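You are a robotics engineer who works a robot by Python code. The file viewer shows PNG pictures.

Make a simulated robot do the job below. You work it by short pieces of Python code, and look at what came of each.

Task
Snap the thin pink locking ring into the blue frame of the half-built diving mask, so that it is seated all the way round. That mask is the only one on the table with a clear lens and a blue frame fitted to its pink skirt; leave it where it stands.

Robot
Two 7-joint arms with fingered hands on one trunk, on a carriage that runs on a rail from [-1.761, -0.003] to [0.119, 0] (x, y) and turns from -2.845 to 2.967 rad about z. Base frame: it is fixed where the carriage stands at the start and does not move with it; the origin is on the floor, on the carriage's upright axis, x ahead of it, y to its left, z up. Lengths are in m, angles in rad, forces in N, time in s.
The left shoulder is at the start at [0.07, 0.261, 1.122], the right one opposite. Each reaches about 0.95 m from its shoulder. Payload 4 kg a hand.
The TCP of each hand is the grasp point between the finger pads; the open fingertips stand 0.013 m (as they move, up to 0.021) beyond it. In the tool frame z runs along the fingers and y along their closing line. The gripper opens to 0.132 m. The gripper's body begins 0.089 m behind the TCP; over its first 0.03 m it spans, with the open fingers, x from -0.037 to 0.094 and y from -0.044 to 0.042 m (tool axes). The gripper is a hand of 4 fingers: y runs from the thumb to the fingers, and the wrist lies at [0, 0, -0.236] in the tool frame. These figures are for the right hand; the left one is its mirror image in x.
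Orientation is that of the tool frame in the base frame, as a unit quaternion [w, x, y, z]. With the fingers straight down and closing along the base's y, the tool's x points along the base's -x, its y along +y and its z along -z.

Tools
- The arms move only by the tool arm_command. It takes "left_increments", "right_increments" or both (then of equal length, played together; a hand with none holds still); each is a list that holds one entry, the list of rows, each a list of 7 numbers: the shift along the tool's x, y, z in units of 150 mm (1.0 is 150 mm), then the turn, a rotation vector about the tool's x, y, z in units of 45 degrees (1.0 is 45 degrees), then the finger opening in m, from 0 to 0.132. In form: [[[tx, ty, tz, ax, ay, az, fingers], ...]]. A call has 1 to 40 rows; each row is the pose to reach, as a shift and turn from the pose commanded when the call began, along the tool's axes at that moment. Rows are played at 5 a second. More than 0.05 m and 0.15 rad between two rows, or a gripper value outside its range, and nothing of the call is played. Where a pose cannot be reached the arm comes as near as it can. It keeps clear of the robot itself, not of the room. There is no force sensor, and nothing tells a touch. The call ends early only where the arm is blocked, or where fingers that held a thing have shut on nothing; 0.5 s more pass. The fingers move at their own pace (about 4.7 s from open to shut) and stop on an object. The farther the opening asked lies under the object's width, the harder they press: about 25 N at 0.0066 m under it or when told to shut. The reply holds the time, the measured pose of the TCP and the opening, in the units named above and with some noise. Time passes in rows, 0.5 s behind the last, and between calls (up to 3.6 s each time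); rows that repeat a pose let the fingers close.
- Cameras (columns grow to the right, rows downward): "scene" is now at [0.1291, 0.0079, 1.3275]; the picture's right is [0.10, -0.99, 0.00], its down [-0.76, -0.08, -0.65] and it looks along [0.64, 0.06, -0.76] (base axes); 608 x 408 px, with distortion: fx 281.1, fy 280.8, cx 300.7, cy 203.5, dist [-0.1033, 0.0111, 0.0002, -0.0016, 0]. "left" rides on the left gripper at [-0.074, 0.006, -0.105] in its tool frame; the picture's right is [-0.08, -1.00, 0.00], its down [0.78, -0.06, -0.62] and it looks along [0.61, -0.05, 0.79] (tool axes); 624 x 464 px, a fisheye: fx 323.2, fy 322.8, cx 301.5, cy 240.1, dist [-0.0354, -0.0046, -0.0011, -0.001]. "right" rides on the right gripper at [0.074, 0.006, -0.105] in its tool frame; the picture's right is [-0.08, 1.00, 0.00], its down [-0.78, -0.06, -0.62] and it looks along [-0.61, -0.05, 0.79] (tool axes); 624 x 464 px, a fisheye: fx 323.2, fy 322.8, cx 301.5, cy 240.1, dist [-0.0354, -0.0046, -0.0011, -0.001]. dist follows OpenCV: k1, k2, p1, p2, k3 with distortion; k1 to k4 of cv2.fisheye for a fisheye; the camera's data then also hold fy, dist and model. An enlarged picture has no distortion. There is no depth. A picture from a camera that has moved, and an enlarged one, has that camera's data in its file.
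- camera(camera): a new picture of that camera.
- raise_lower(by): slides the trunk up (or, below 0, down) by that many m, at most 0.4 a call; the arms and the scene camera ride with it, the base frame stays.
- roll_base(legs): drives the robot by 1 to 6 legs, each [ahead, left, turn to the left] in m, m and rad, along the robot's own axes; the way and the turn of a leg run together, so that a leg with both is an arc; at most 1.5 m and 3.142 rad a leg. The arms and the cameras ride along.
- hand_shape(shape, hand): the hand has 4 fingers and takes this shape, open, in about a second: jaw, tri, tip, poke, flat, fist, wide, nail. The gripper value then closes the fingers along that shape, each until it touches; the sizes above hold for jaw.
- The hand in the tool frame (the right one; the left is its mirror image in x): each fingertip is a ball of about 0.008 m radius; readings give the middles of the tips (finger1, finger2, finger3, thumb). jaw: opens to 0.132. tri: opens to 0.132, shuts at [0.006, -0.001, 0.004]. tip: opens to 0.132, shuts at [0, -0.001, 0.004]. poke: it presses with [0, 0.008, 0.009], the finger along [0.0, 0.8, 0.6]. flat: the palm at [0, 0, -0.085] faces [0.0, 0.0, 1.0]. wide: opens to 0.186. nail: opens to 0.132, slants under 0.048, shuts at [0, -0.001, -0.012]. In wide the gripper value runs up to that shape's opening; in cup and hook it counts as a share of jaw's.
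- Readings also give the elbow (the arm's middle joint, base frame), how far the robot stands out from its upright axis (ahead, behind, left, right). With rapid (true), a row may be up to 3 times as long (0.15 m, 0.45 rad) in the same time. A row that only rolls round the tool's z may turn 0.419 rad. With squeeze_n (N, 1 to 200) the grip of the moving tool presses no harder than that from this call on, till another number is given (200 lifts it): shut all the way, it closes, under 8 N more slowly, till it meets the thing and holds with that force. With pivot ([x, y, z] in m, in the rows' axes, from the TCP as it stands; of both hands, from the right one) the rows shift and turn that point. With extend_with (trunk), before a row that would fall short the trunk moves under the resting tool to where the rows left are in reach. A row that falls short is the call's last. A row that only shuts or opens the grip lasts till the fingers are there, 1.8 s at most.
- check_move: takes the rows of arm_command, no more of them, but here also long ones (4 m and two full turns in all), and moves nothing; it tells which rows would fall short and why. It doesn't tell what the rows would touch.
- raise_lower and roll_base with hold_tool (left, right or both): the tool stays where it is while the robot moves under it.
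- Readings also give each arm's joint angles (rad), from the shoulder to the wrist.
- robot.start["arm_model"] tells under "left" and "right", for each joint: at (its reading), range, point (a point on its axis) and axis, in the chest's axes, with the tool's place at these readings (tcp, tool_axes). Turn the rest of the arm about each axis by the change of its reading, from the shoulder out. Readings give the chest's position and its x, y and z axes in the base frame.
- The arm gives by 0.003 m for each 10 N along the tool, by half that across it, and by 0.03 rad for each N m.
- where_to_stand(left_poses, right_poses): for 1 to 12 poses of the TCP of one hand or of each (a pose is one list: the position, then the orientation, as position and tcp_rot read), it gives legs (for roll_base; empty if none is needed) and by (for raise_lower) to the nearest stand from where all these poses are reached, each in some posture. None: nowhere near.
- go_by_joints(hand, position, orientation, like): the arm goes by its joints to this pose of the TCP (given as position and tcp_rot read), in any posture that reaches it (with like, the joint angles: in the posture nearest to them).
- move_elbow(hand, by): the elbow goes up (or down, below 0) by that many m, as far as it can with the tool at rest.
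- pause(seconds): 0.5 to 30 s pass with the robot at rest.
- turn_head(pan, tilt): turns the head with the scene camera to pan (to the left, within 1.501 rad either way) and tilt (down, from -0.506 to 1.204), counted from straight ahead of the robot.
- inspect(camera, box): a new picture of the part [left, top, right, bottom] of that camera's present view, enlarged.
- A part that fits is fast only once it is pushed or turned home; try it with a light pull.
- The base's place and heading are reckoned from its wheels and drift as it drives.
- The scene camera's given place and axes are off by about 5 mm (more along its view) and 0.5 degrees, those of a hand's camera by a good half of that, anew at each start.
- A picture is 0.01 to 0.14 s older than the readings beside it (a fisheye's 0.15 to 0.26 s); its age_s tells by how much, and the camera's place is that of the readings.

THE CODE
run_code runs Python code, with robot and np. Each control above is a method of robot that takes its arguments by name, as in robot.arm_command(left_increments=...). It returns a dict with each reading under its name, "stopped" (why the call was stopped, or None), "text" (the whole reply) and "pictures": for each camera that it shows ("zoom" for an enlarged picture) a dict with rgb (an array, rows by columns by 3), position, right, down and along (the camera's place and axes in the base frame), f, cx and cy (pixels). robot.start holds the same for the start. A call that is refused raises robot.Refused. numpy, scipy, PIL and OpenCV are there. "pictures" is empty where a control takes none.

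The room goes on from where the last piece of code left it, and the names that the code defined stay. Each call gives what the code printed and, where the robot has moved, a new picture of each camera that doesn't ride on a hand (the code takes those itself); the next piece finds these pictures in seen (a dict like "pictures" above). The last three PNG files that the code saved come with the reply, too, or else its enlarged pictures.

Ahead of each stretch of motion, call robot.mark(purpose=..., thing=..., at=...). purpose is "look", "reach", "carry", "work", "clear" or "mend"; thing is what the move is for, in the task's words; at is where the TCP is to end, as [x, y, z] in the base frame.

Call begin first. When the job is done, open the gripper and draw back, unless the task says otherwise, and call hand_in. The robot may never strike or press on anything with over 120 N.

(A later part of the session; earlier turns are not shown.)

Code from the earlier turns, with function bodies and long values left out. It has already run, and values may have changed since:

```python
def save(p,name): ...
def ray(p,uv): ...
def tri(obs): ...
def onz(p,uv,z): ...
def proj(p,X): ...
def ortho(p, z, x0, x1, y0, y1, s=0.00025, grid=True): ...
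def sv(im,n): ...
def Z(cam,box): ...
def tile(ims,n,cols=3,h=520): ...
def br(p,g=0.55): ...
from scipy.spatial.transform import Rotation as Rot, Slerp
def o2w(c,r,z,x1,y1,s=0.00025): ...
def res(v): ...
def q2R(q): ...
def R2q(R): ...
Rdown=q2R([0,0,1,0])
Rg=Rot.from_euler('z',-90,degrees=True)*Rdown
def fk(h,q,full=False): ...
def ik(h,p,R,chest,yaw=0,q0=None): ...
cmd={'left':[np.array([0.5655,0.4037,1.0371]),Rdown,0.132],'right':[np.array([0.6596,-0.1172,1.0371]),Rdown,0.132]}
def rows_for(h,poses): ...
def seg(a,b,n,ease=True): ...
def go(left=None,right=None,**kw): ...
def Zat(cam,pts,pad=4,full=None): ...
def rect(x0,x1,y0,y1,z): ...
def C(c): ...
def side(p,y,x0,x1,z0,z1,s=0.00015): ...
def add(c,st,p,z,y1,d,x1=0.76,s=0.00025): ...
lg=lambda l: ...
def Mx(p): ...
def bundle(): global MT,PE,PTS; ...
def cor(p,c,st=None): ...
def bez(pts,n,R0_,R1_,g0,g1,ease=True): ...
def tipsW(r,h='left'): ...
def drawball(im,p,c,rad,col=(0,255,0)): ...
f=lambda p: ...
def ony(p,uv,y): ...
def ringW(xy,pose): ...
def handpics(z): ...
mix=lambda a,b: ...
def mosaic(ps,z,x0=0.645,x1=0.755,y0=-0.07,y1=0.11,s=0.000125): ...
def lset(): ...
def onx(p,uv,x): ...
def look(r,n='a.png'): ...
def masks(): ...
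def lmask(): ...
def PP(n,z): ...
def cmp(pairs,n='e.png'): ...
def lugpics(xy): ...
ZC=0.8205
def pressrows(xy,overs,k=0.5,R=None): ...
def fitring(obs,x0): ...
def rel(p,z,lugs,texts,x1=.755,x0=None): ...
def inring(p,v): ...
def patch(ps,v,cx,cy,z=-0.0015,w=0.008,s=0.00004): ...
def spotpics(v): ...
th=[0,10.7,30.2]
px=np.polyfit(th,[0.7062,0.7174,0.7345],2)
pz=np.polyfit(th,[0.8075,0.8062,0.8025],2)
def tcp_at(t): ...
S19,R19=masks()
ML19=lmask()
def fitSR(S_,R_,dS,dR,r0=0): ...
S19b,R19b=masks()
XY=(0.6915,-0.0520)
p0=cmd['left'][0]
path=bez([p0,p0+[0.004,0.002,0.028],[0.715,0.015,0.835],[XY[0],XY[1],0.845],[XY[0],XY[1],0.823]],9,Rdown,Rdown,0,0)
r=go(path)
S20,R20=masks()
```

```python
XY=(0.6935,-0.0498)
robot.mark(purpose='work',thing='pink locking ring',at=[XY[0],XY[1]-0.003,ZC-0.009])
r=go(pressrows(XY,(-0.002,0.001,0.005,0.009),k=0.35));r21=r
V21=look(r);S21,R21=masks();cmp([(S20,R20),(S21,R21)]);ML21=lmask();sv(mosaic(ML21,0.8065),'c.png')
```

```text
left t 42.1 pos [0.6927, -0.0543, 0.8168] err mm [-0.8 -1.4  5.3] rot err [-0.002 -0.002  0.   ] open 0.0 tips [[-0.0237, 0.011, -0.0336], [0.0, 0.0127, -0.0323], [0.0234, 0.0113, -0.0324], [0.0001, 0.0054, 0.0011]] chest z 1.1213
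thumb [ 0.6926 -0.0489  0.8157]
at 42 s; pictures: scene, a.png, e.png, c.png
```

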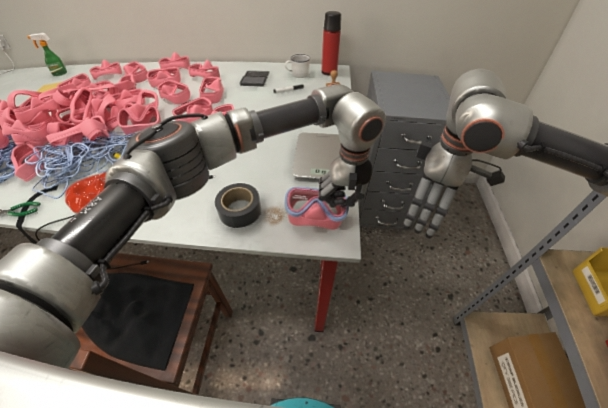

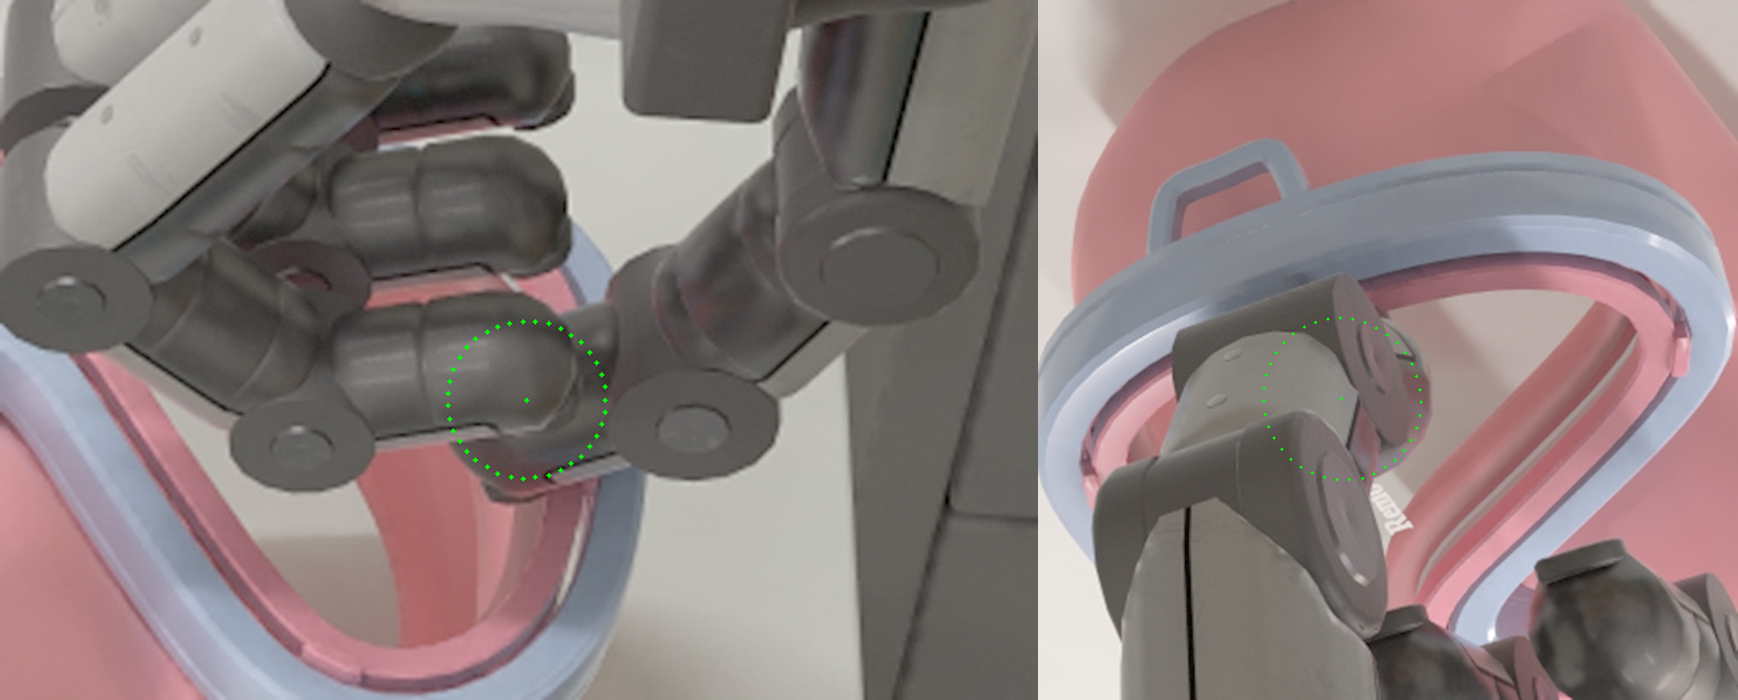

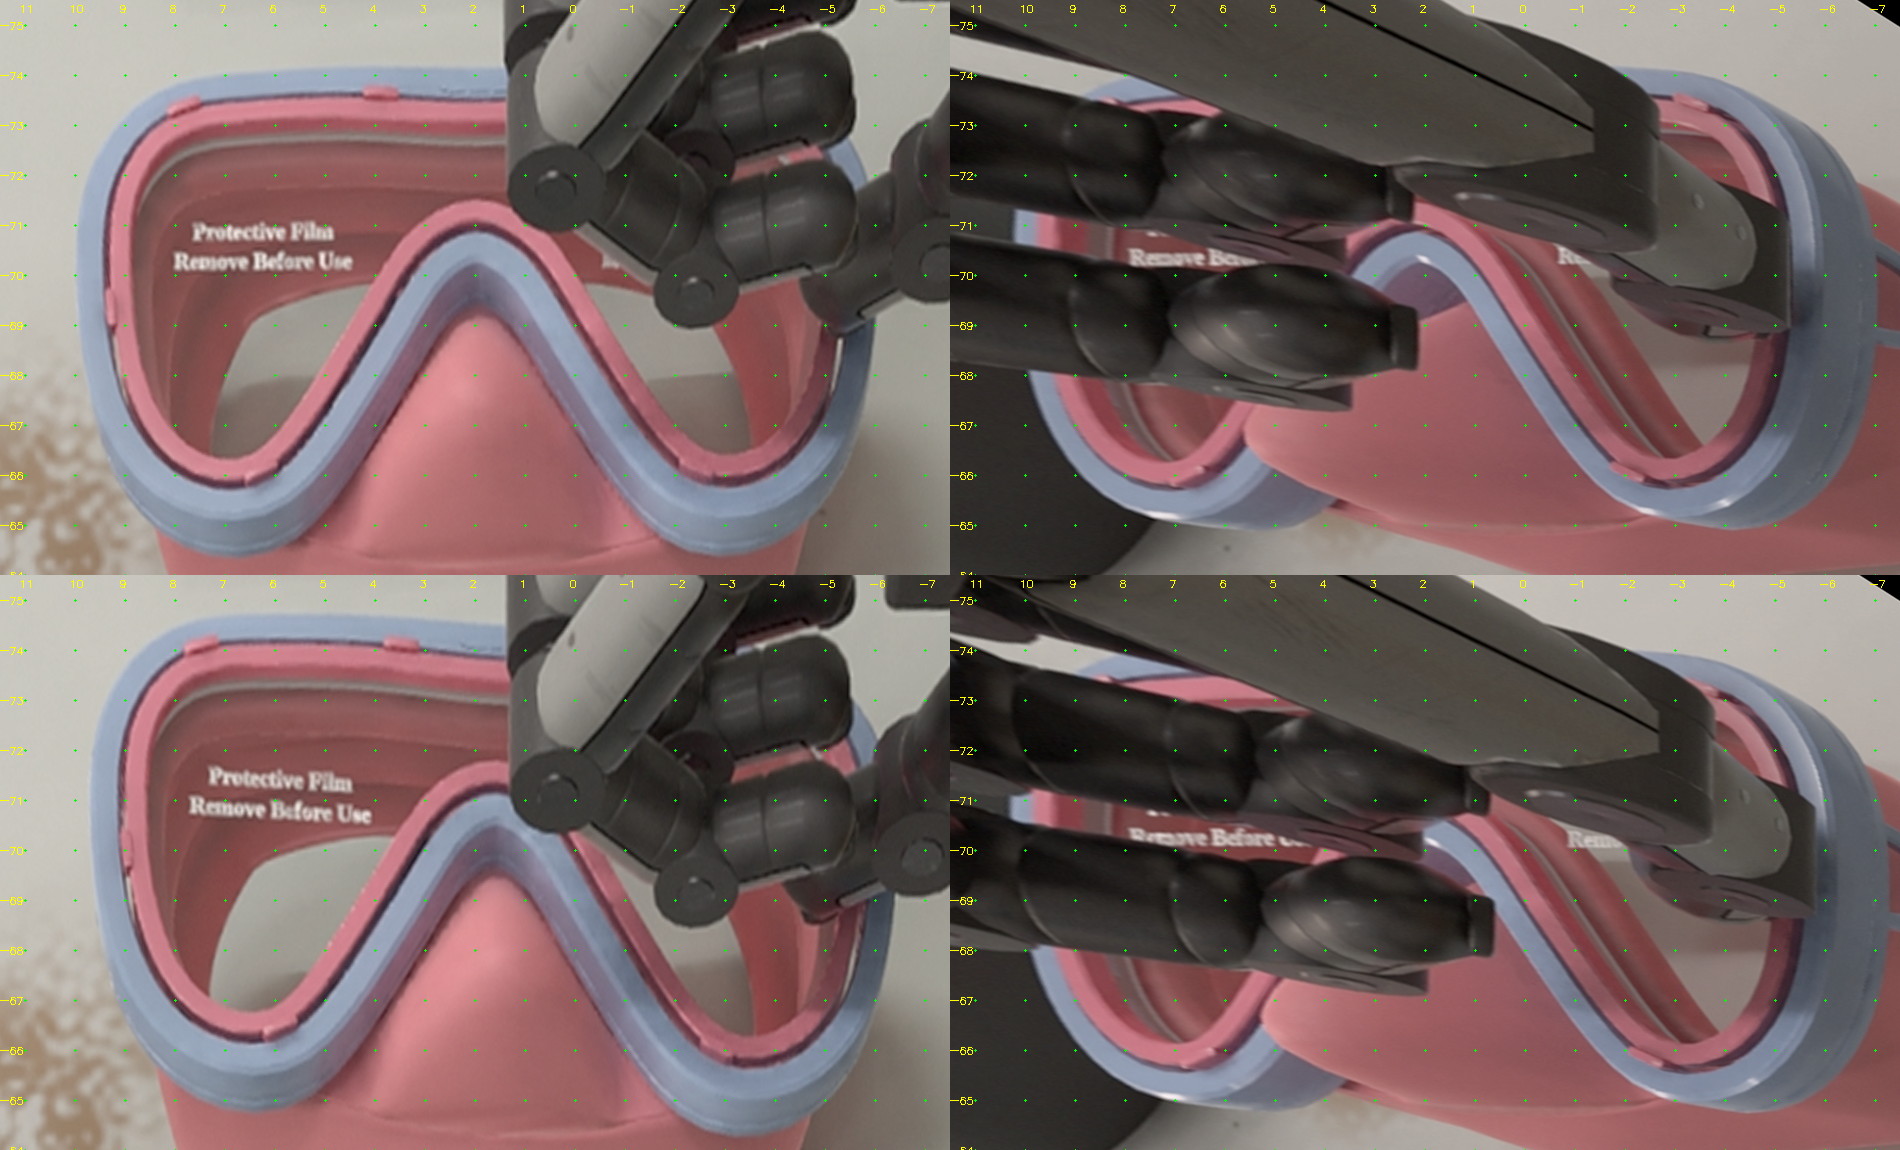

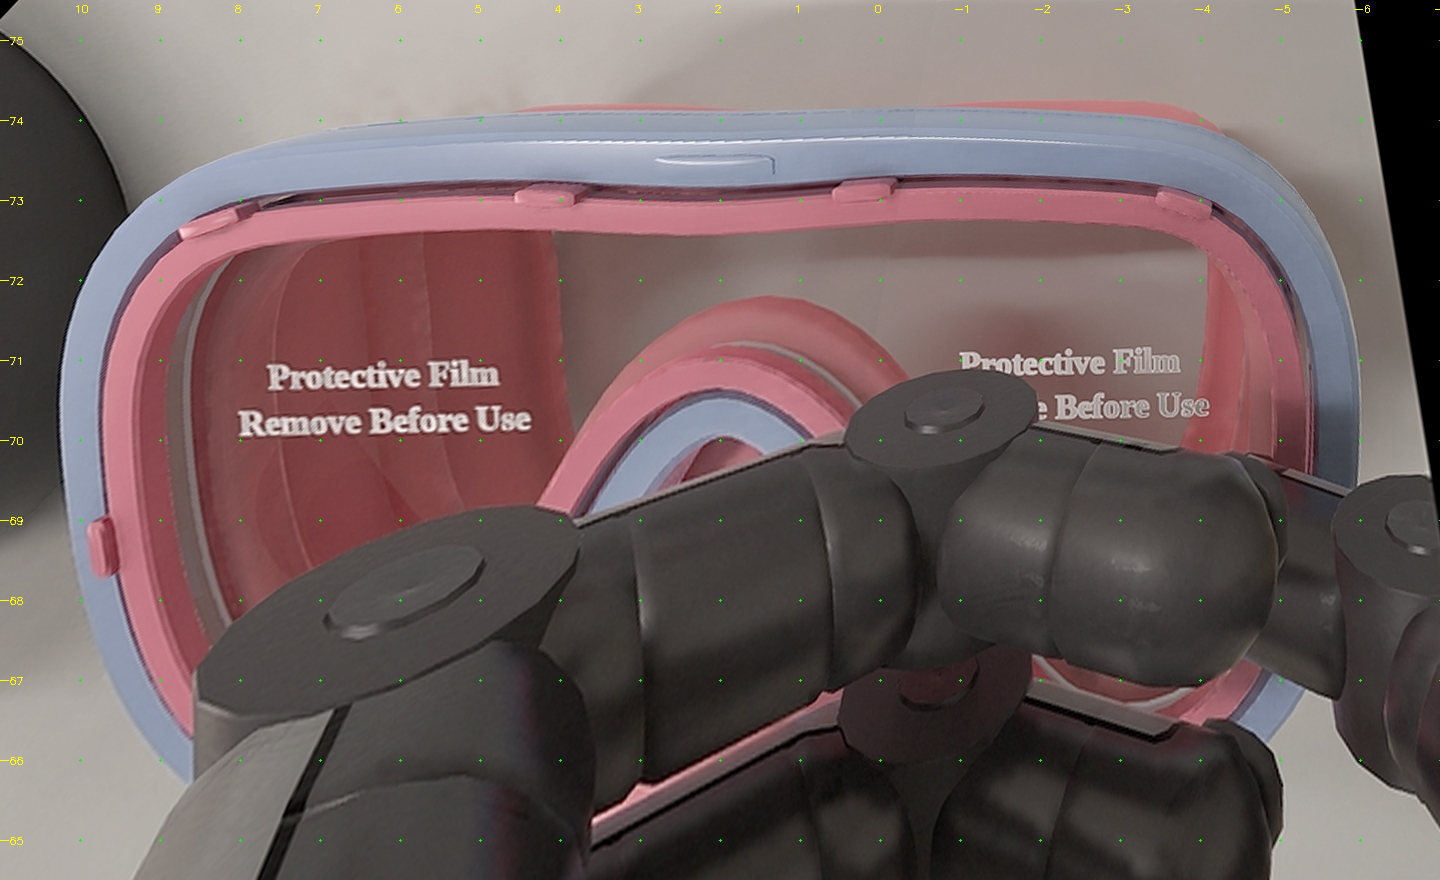

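```python
robot.mark(purpose='clear',thing='pink locking ring',at=[0.697,-0.045,0.855])
path=[(np.array([0.6935,y,z]),Rdown,0.0) for y,z in ((-0.0515,0.8135),(-0.0495,0.816),(-0.048,0.8185),(-0.047,0.821),(-0.047,0.826),(-0.047,0.838))]+[(np.array([0.697,-0.045,0.855]),Rdown,0.0)]
r=go(path)
robot.mark(purpose='reach',thing='pink locking ring',at=[0.697,-0.0275,0.826])
r=robot.hand_shape(shape='tip',hand='left');cmd['left'][2]=0.132;print(r['left_fingertips'],r['left_opening'],r['time_s'])
ML22=lmask();sv(mosaic(ML22,0.8065),'c.png');S22,R22=masks()
r=go(seg(cmd['left'],([0.697,-0.0275,0.826],Rg,0.049),15));r23=r
S23,R23=masks();cmp([(S22,R22),(S23,R23)])
def sidelook(r,n='a.png'):
    T=tipsW(r);print('finger',T[1],'thumb',T[3]);ims=[]
    for c,cc,st in (('right','R',2),('left','L',None)):
        for i in (1,3):
            p=Zat(c,[T[i]+[.018,0,-.022],T[i]+[-.018,0,.012]]);im=br(p,.55);drawball(im,cor(p,cc,st),T[i],.008 if i==1 else .009);ims.append(im)
    tile(ims,n,2,620)
sidelook(r)
```

```text
left t 43.9 pos [0.6959, -0.0466, 0.8562] err mm [-1.1 -1.6  1.2] rot err [-0.002  0.    -0.002] open 0.0 tips [[-0.0237, 0.011, -0.0336], [0.0, 0.0127, -0.0323], [0.0234, 0.0113, -0.0324], [-0.0003, -0.0011, 0.0039]] chest z 1.1221
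[[-0.0224, 0.1004, -0.0097], [-0.0002, 0.0716, 0.0061], [0.024, 0.0972, -0.007], [0.0003, -0.0711, 0.0057]] 0.1307 44.8
left t 48.3 pos [0.6951, -0.0274, 0.8263] err mm [-1.9  0.1  0.3] rot err [ 0.003 -0.003 -0.   ] open 0.0452 tips [[-0.0229, 0.1014, -0.0101], [0.0003, 0.0272, 0.0036], [0.023, 0.0985, -0.0089], [0.0007, -0.0344, 0.002]] chest z 1.1222
finger [ 0.7223 -0.0271  0.8228] thumb [ 0.6607 -0.0267  0.8242]
at 48 s; pictures: scene, c.png, e.png, a.png
```

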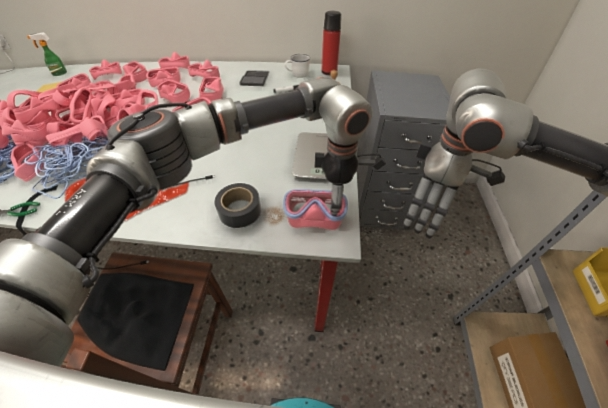

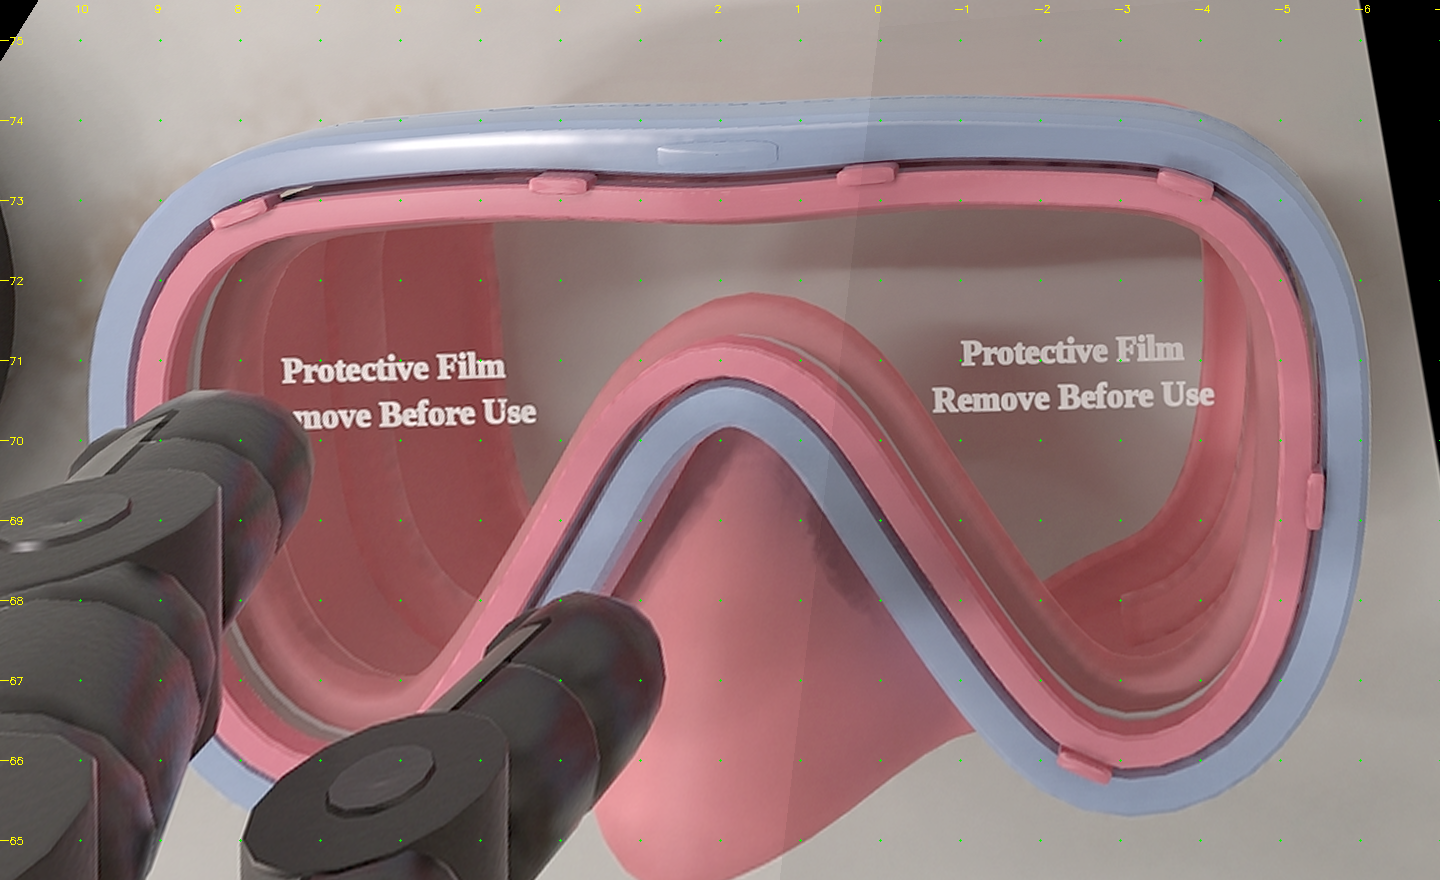

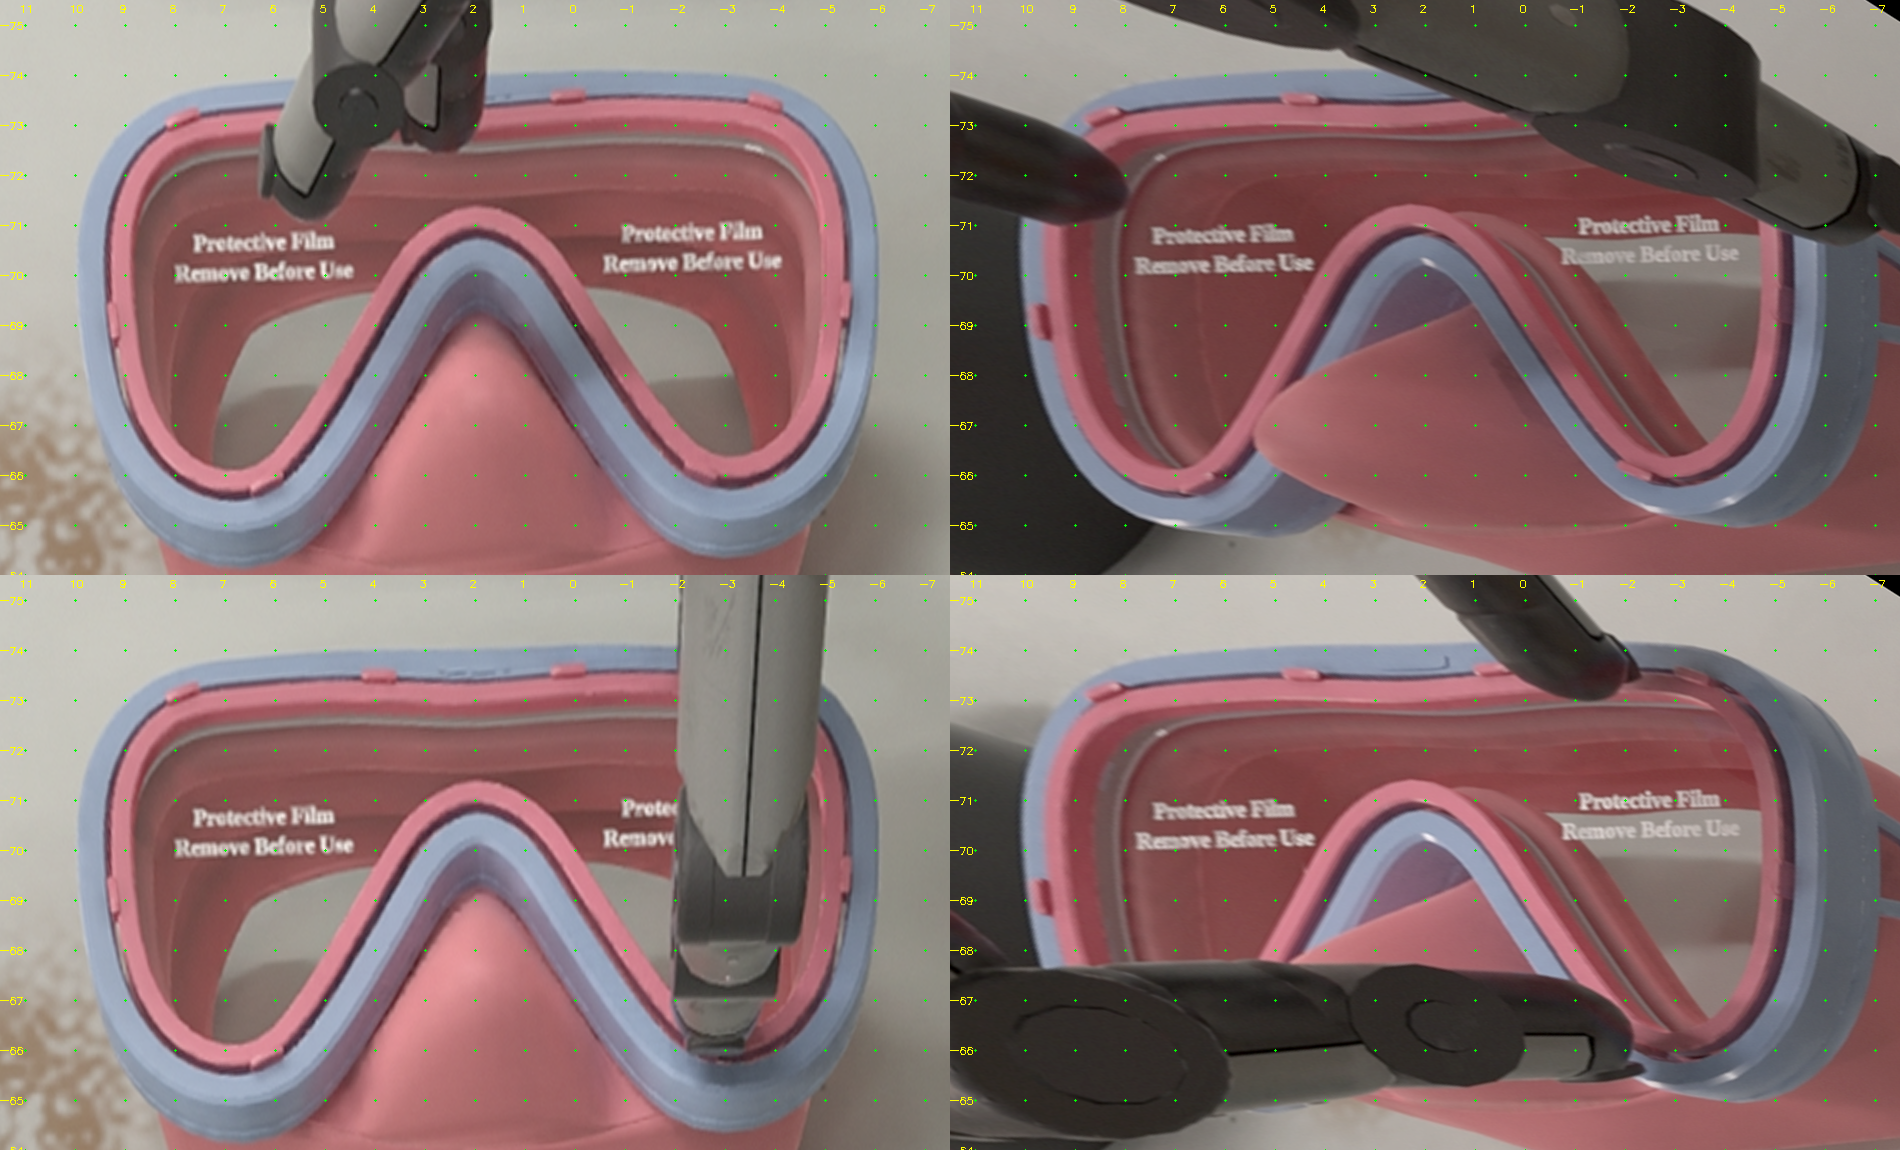

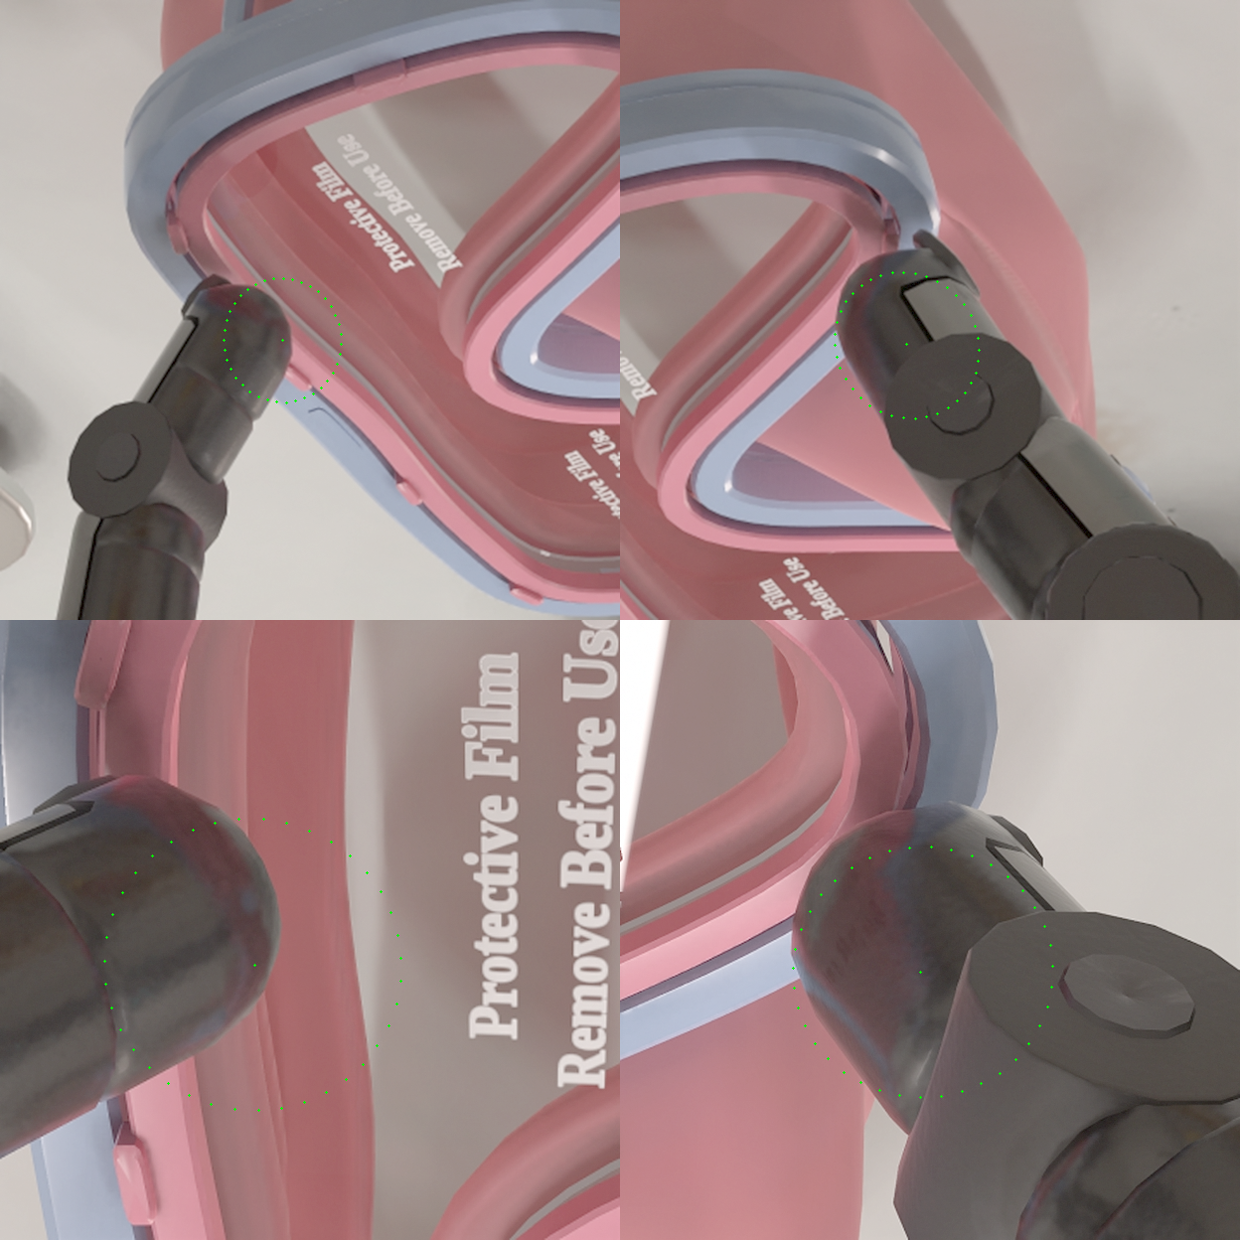

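```python
print('r22',*rel(ML22[0],.8065,{0:(239,213),1:(559,185),2:(866,175),3:(1186,184),5:(1315,501),7:(1084,770)},[(393,369),None,(1073,351),(1073.5,397)]))
robot.mark(purpose='reach',thing='pink locking ring',at=[0.6985,-0.029,0.8215])
r=go(seg(cmd['left'],([0.6985,-0.029,0.8215],Rg,0.049),2));r24=r
sidelook(r)
```

```text
r22 ring [0.7034 0.019  0.8089] [ 0.43 -0.68  1.62] text in ring mm [ 5.64  0.01 -4.69] yaw -0.0046 rms 0.07
left t 49.1 pos [0.6979, -0.0292, 0.8212] err mm [-0.6 -0.2 -0.3] rot err [ 0.003 -0.003  0.003] open 0.0475 tips [[-0.0229, 0.1014, -0.0101], [0.0001, 0.0324, 0.0049], [0.0225, 0.0985, -0.0077], [0.0005, -0.0345, 0.0044]] chest z 1.1222
finger [ 0.7303 -0.029   0.8164] thumb [ 0.6634 -0.0288  0.8167]
at 49 s; pictures: scene, a.png
```

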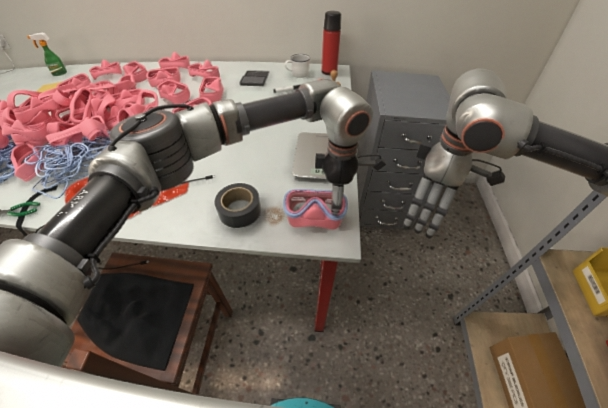

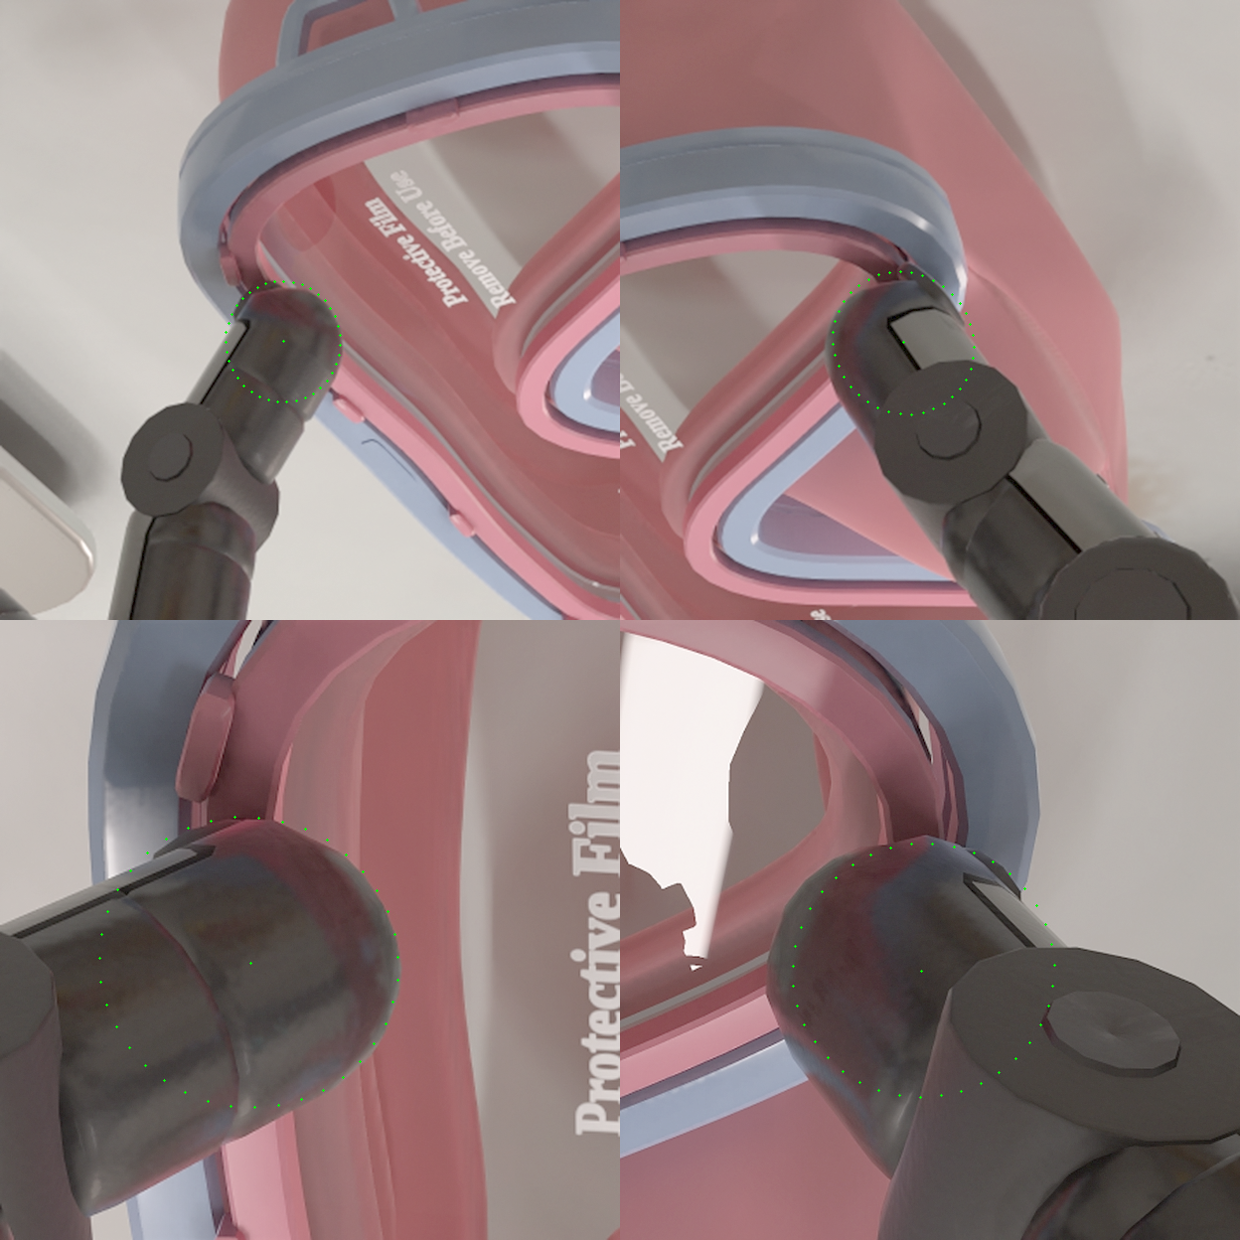

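```python
robot.mark(purpose='work',thing='pink locking ring',at=[0.698,-0.029,0.808])
r=go([(np.array([0.698,-0.029,z]),Rg,0.049) for z in (0.819,0.8155,0.8115,0.808)]);r25=r
sidelook(r);S25,R25=masks();cmp([(S23,R23),(S25,R25)]);ML25=lmask();sv(mosaic(ML25,0.8065),'c.png')
```

```text
left t 50.4 pos [0.6953, -0.0296, 0.8195] err mm [-2.7 -0.6 11.5] rot err [-0.001 -0.001  0.003] open 0.0479 tips [[-0.0229, 0.1014, -0.0101], [0.0004, 0.0291, 0.0039], [0.0229, 0.0995, -0.0089], [0.0001, -0.0331, 0.0025]] chest z 1.1228
finger [ 0.7244 -0.0291  0.8156] thumb [ 0.6622 -0.0296  0.817 ]
at 50 s; pictures: scene, a.png, e.png, c.png
```

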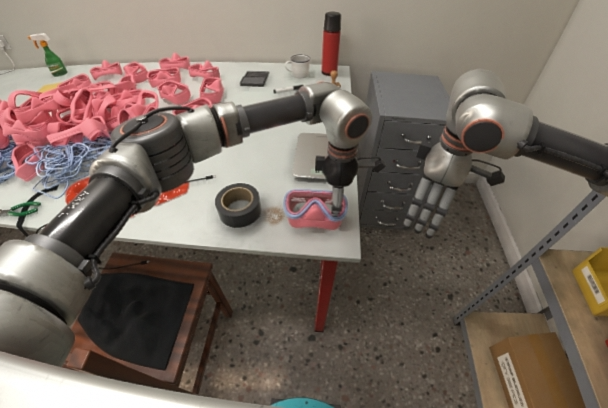

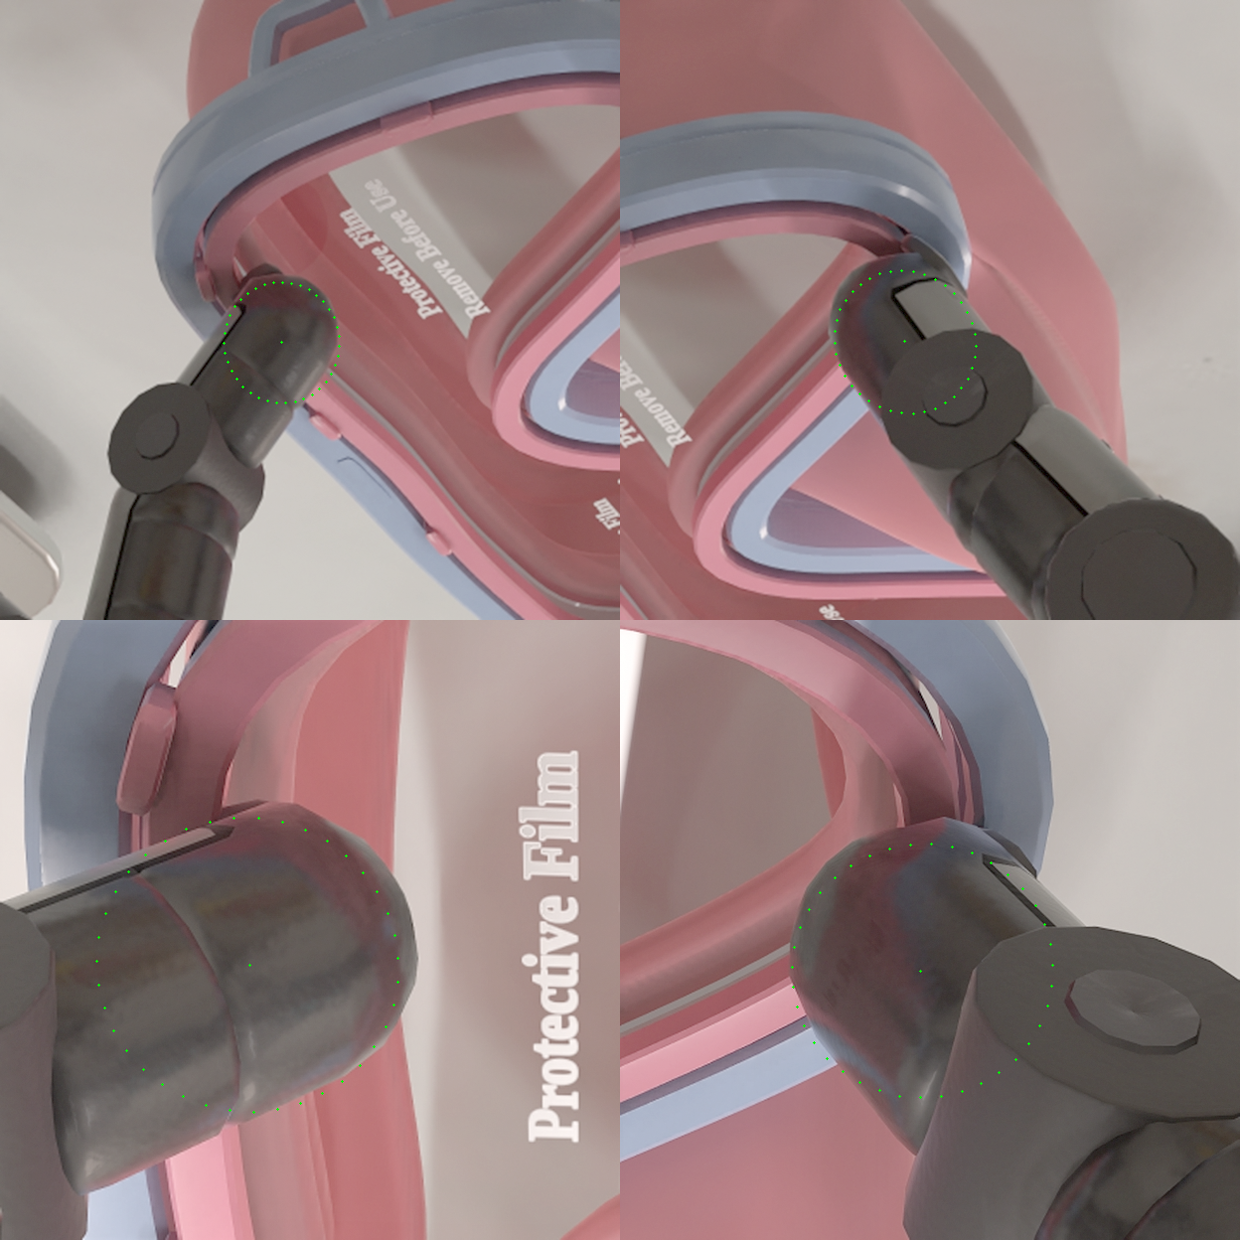

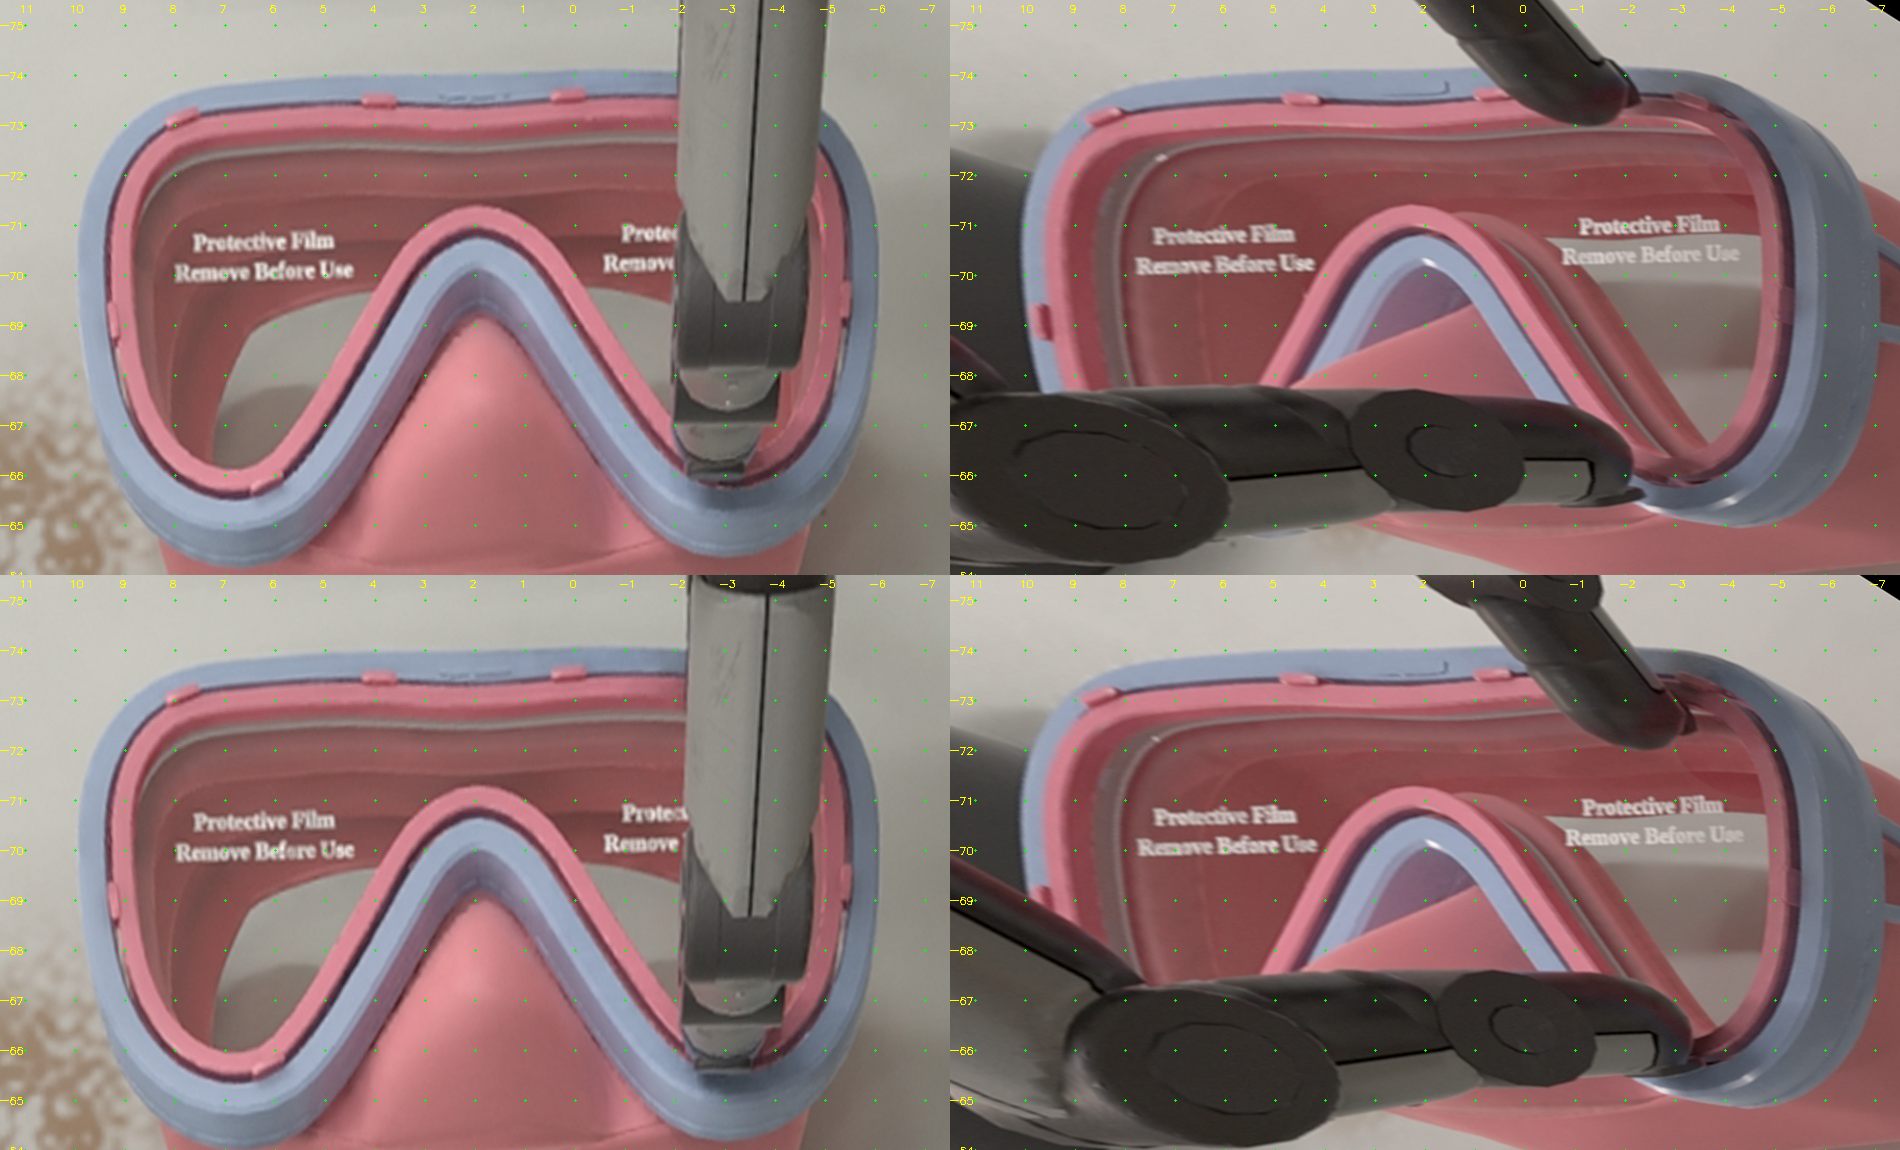

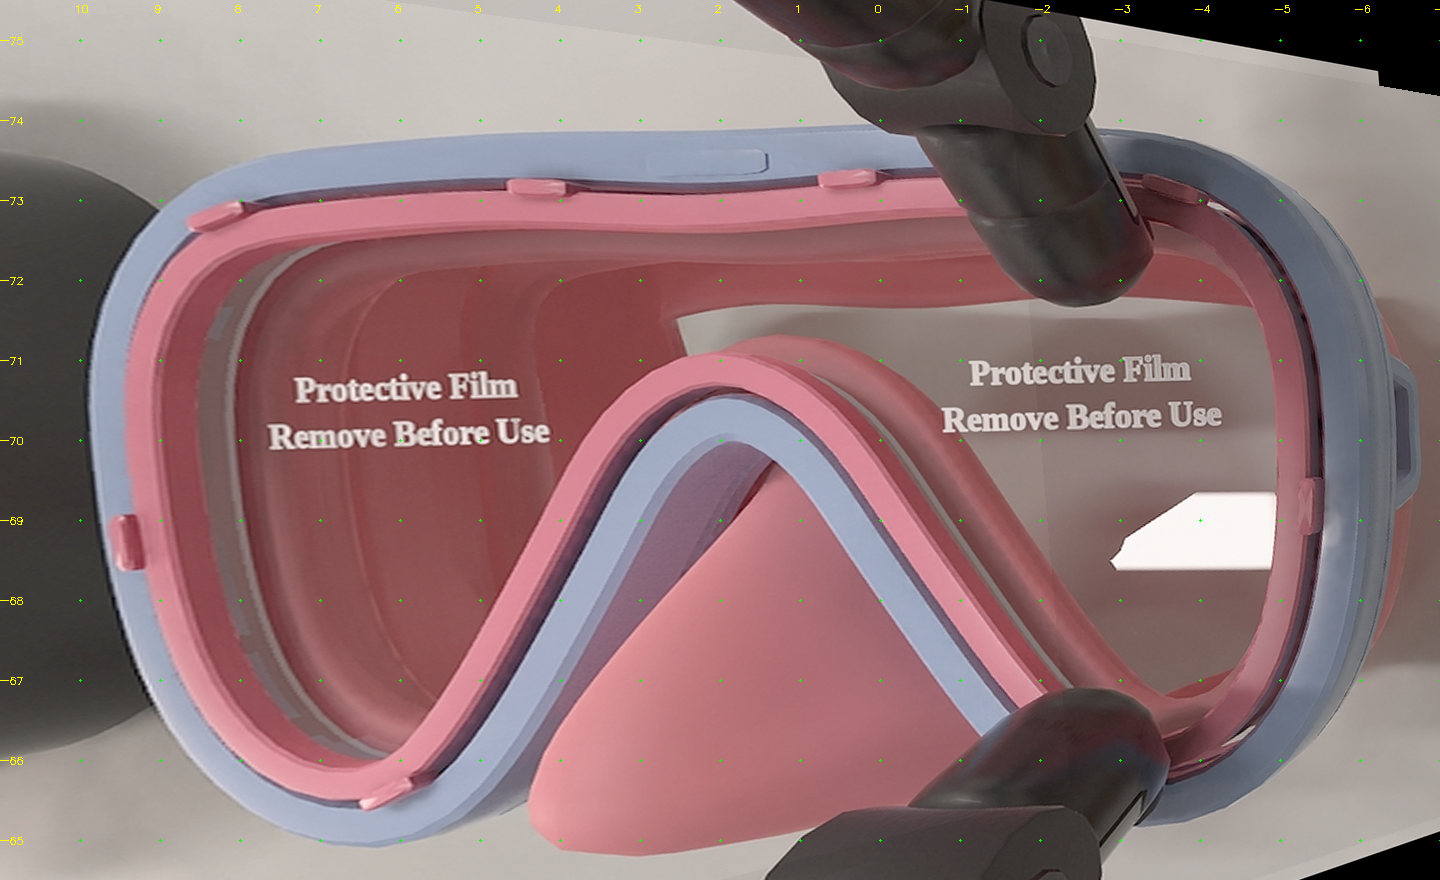

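```python
print('r25',*rel(ML25[0],.8065,{0:(211,217),1:(536,187),2:(847,178),3:(1172,186),4:(122,543),5:(1307,506),6:(384,798)},[(406,388),(409,434),(1080,371),(1082,417)]))
Rc=Rot.from_euler('z',34,degrees=True)*Rg;Pc=np.array([0.7020,0.0018,0.8228])
robot.mark(purpose='reach',thing='pink locking ring',at=list(Pc))
path=[(np.array([x,-0.029,z]),Rg,0.049) for x,z in ((0.6975,0.813),(0.697,0.818),(0.6965,0.822),(0.6965,0.827))]
path+=bez([path[-1][0],path[-1][0]+[0,0.004,0.005],Pc+[0,0,0.010],Pc+[0,0,0.004]],6,Rg,Rc,0.049,0.049)+[(Pc,Rc,0.049)]
r=go(path);r26=r
sidelook(r);S26,R26=masks();cmp([(S23,R23),(S26,R26)])
```

```text
r25 ring [0.7017 0.0194 0.8083] [ 0.37 -2.08  1.84] text in ring mm [ 5.89  0.63 -5.12] yaw -0.0065 rms 0.14
left t 53.1 pos [0.6996, 0.0017, 0.8224] err mm [-2.4 -0.1 -0.4] rot err [-0.005 -0.002  0.001] open 0.0494 tips [[-0.0229, 0.1014, -0.0101], [-0.0002, 0.0323, 0.0047], [0.0229, 0.098, -0.0087], [0.0001, -0.0338, 0.0042]] chest z 1.1209
finger [0.7265 0.0196 0.8176] thumb [ 0.6715 -0.0172  0.8183]
at 53 s; pictures: scene, a.png, e.png
```

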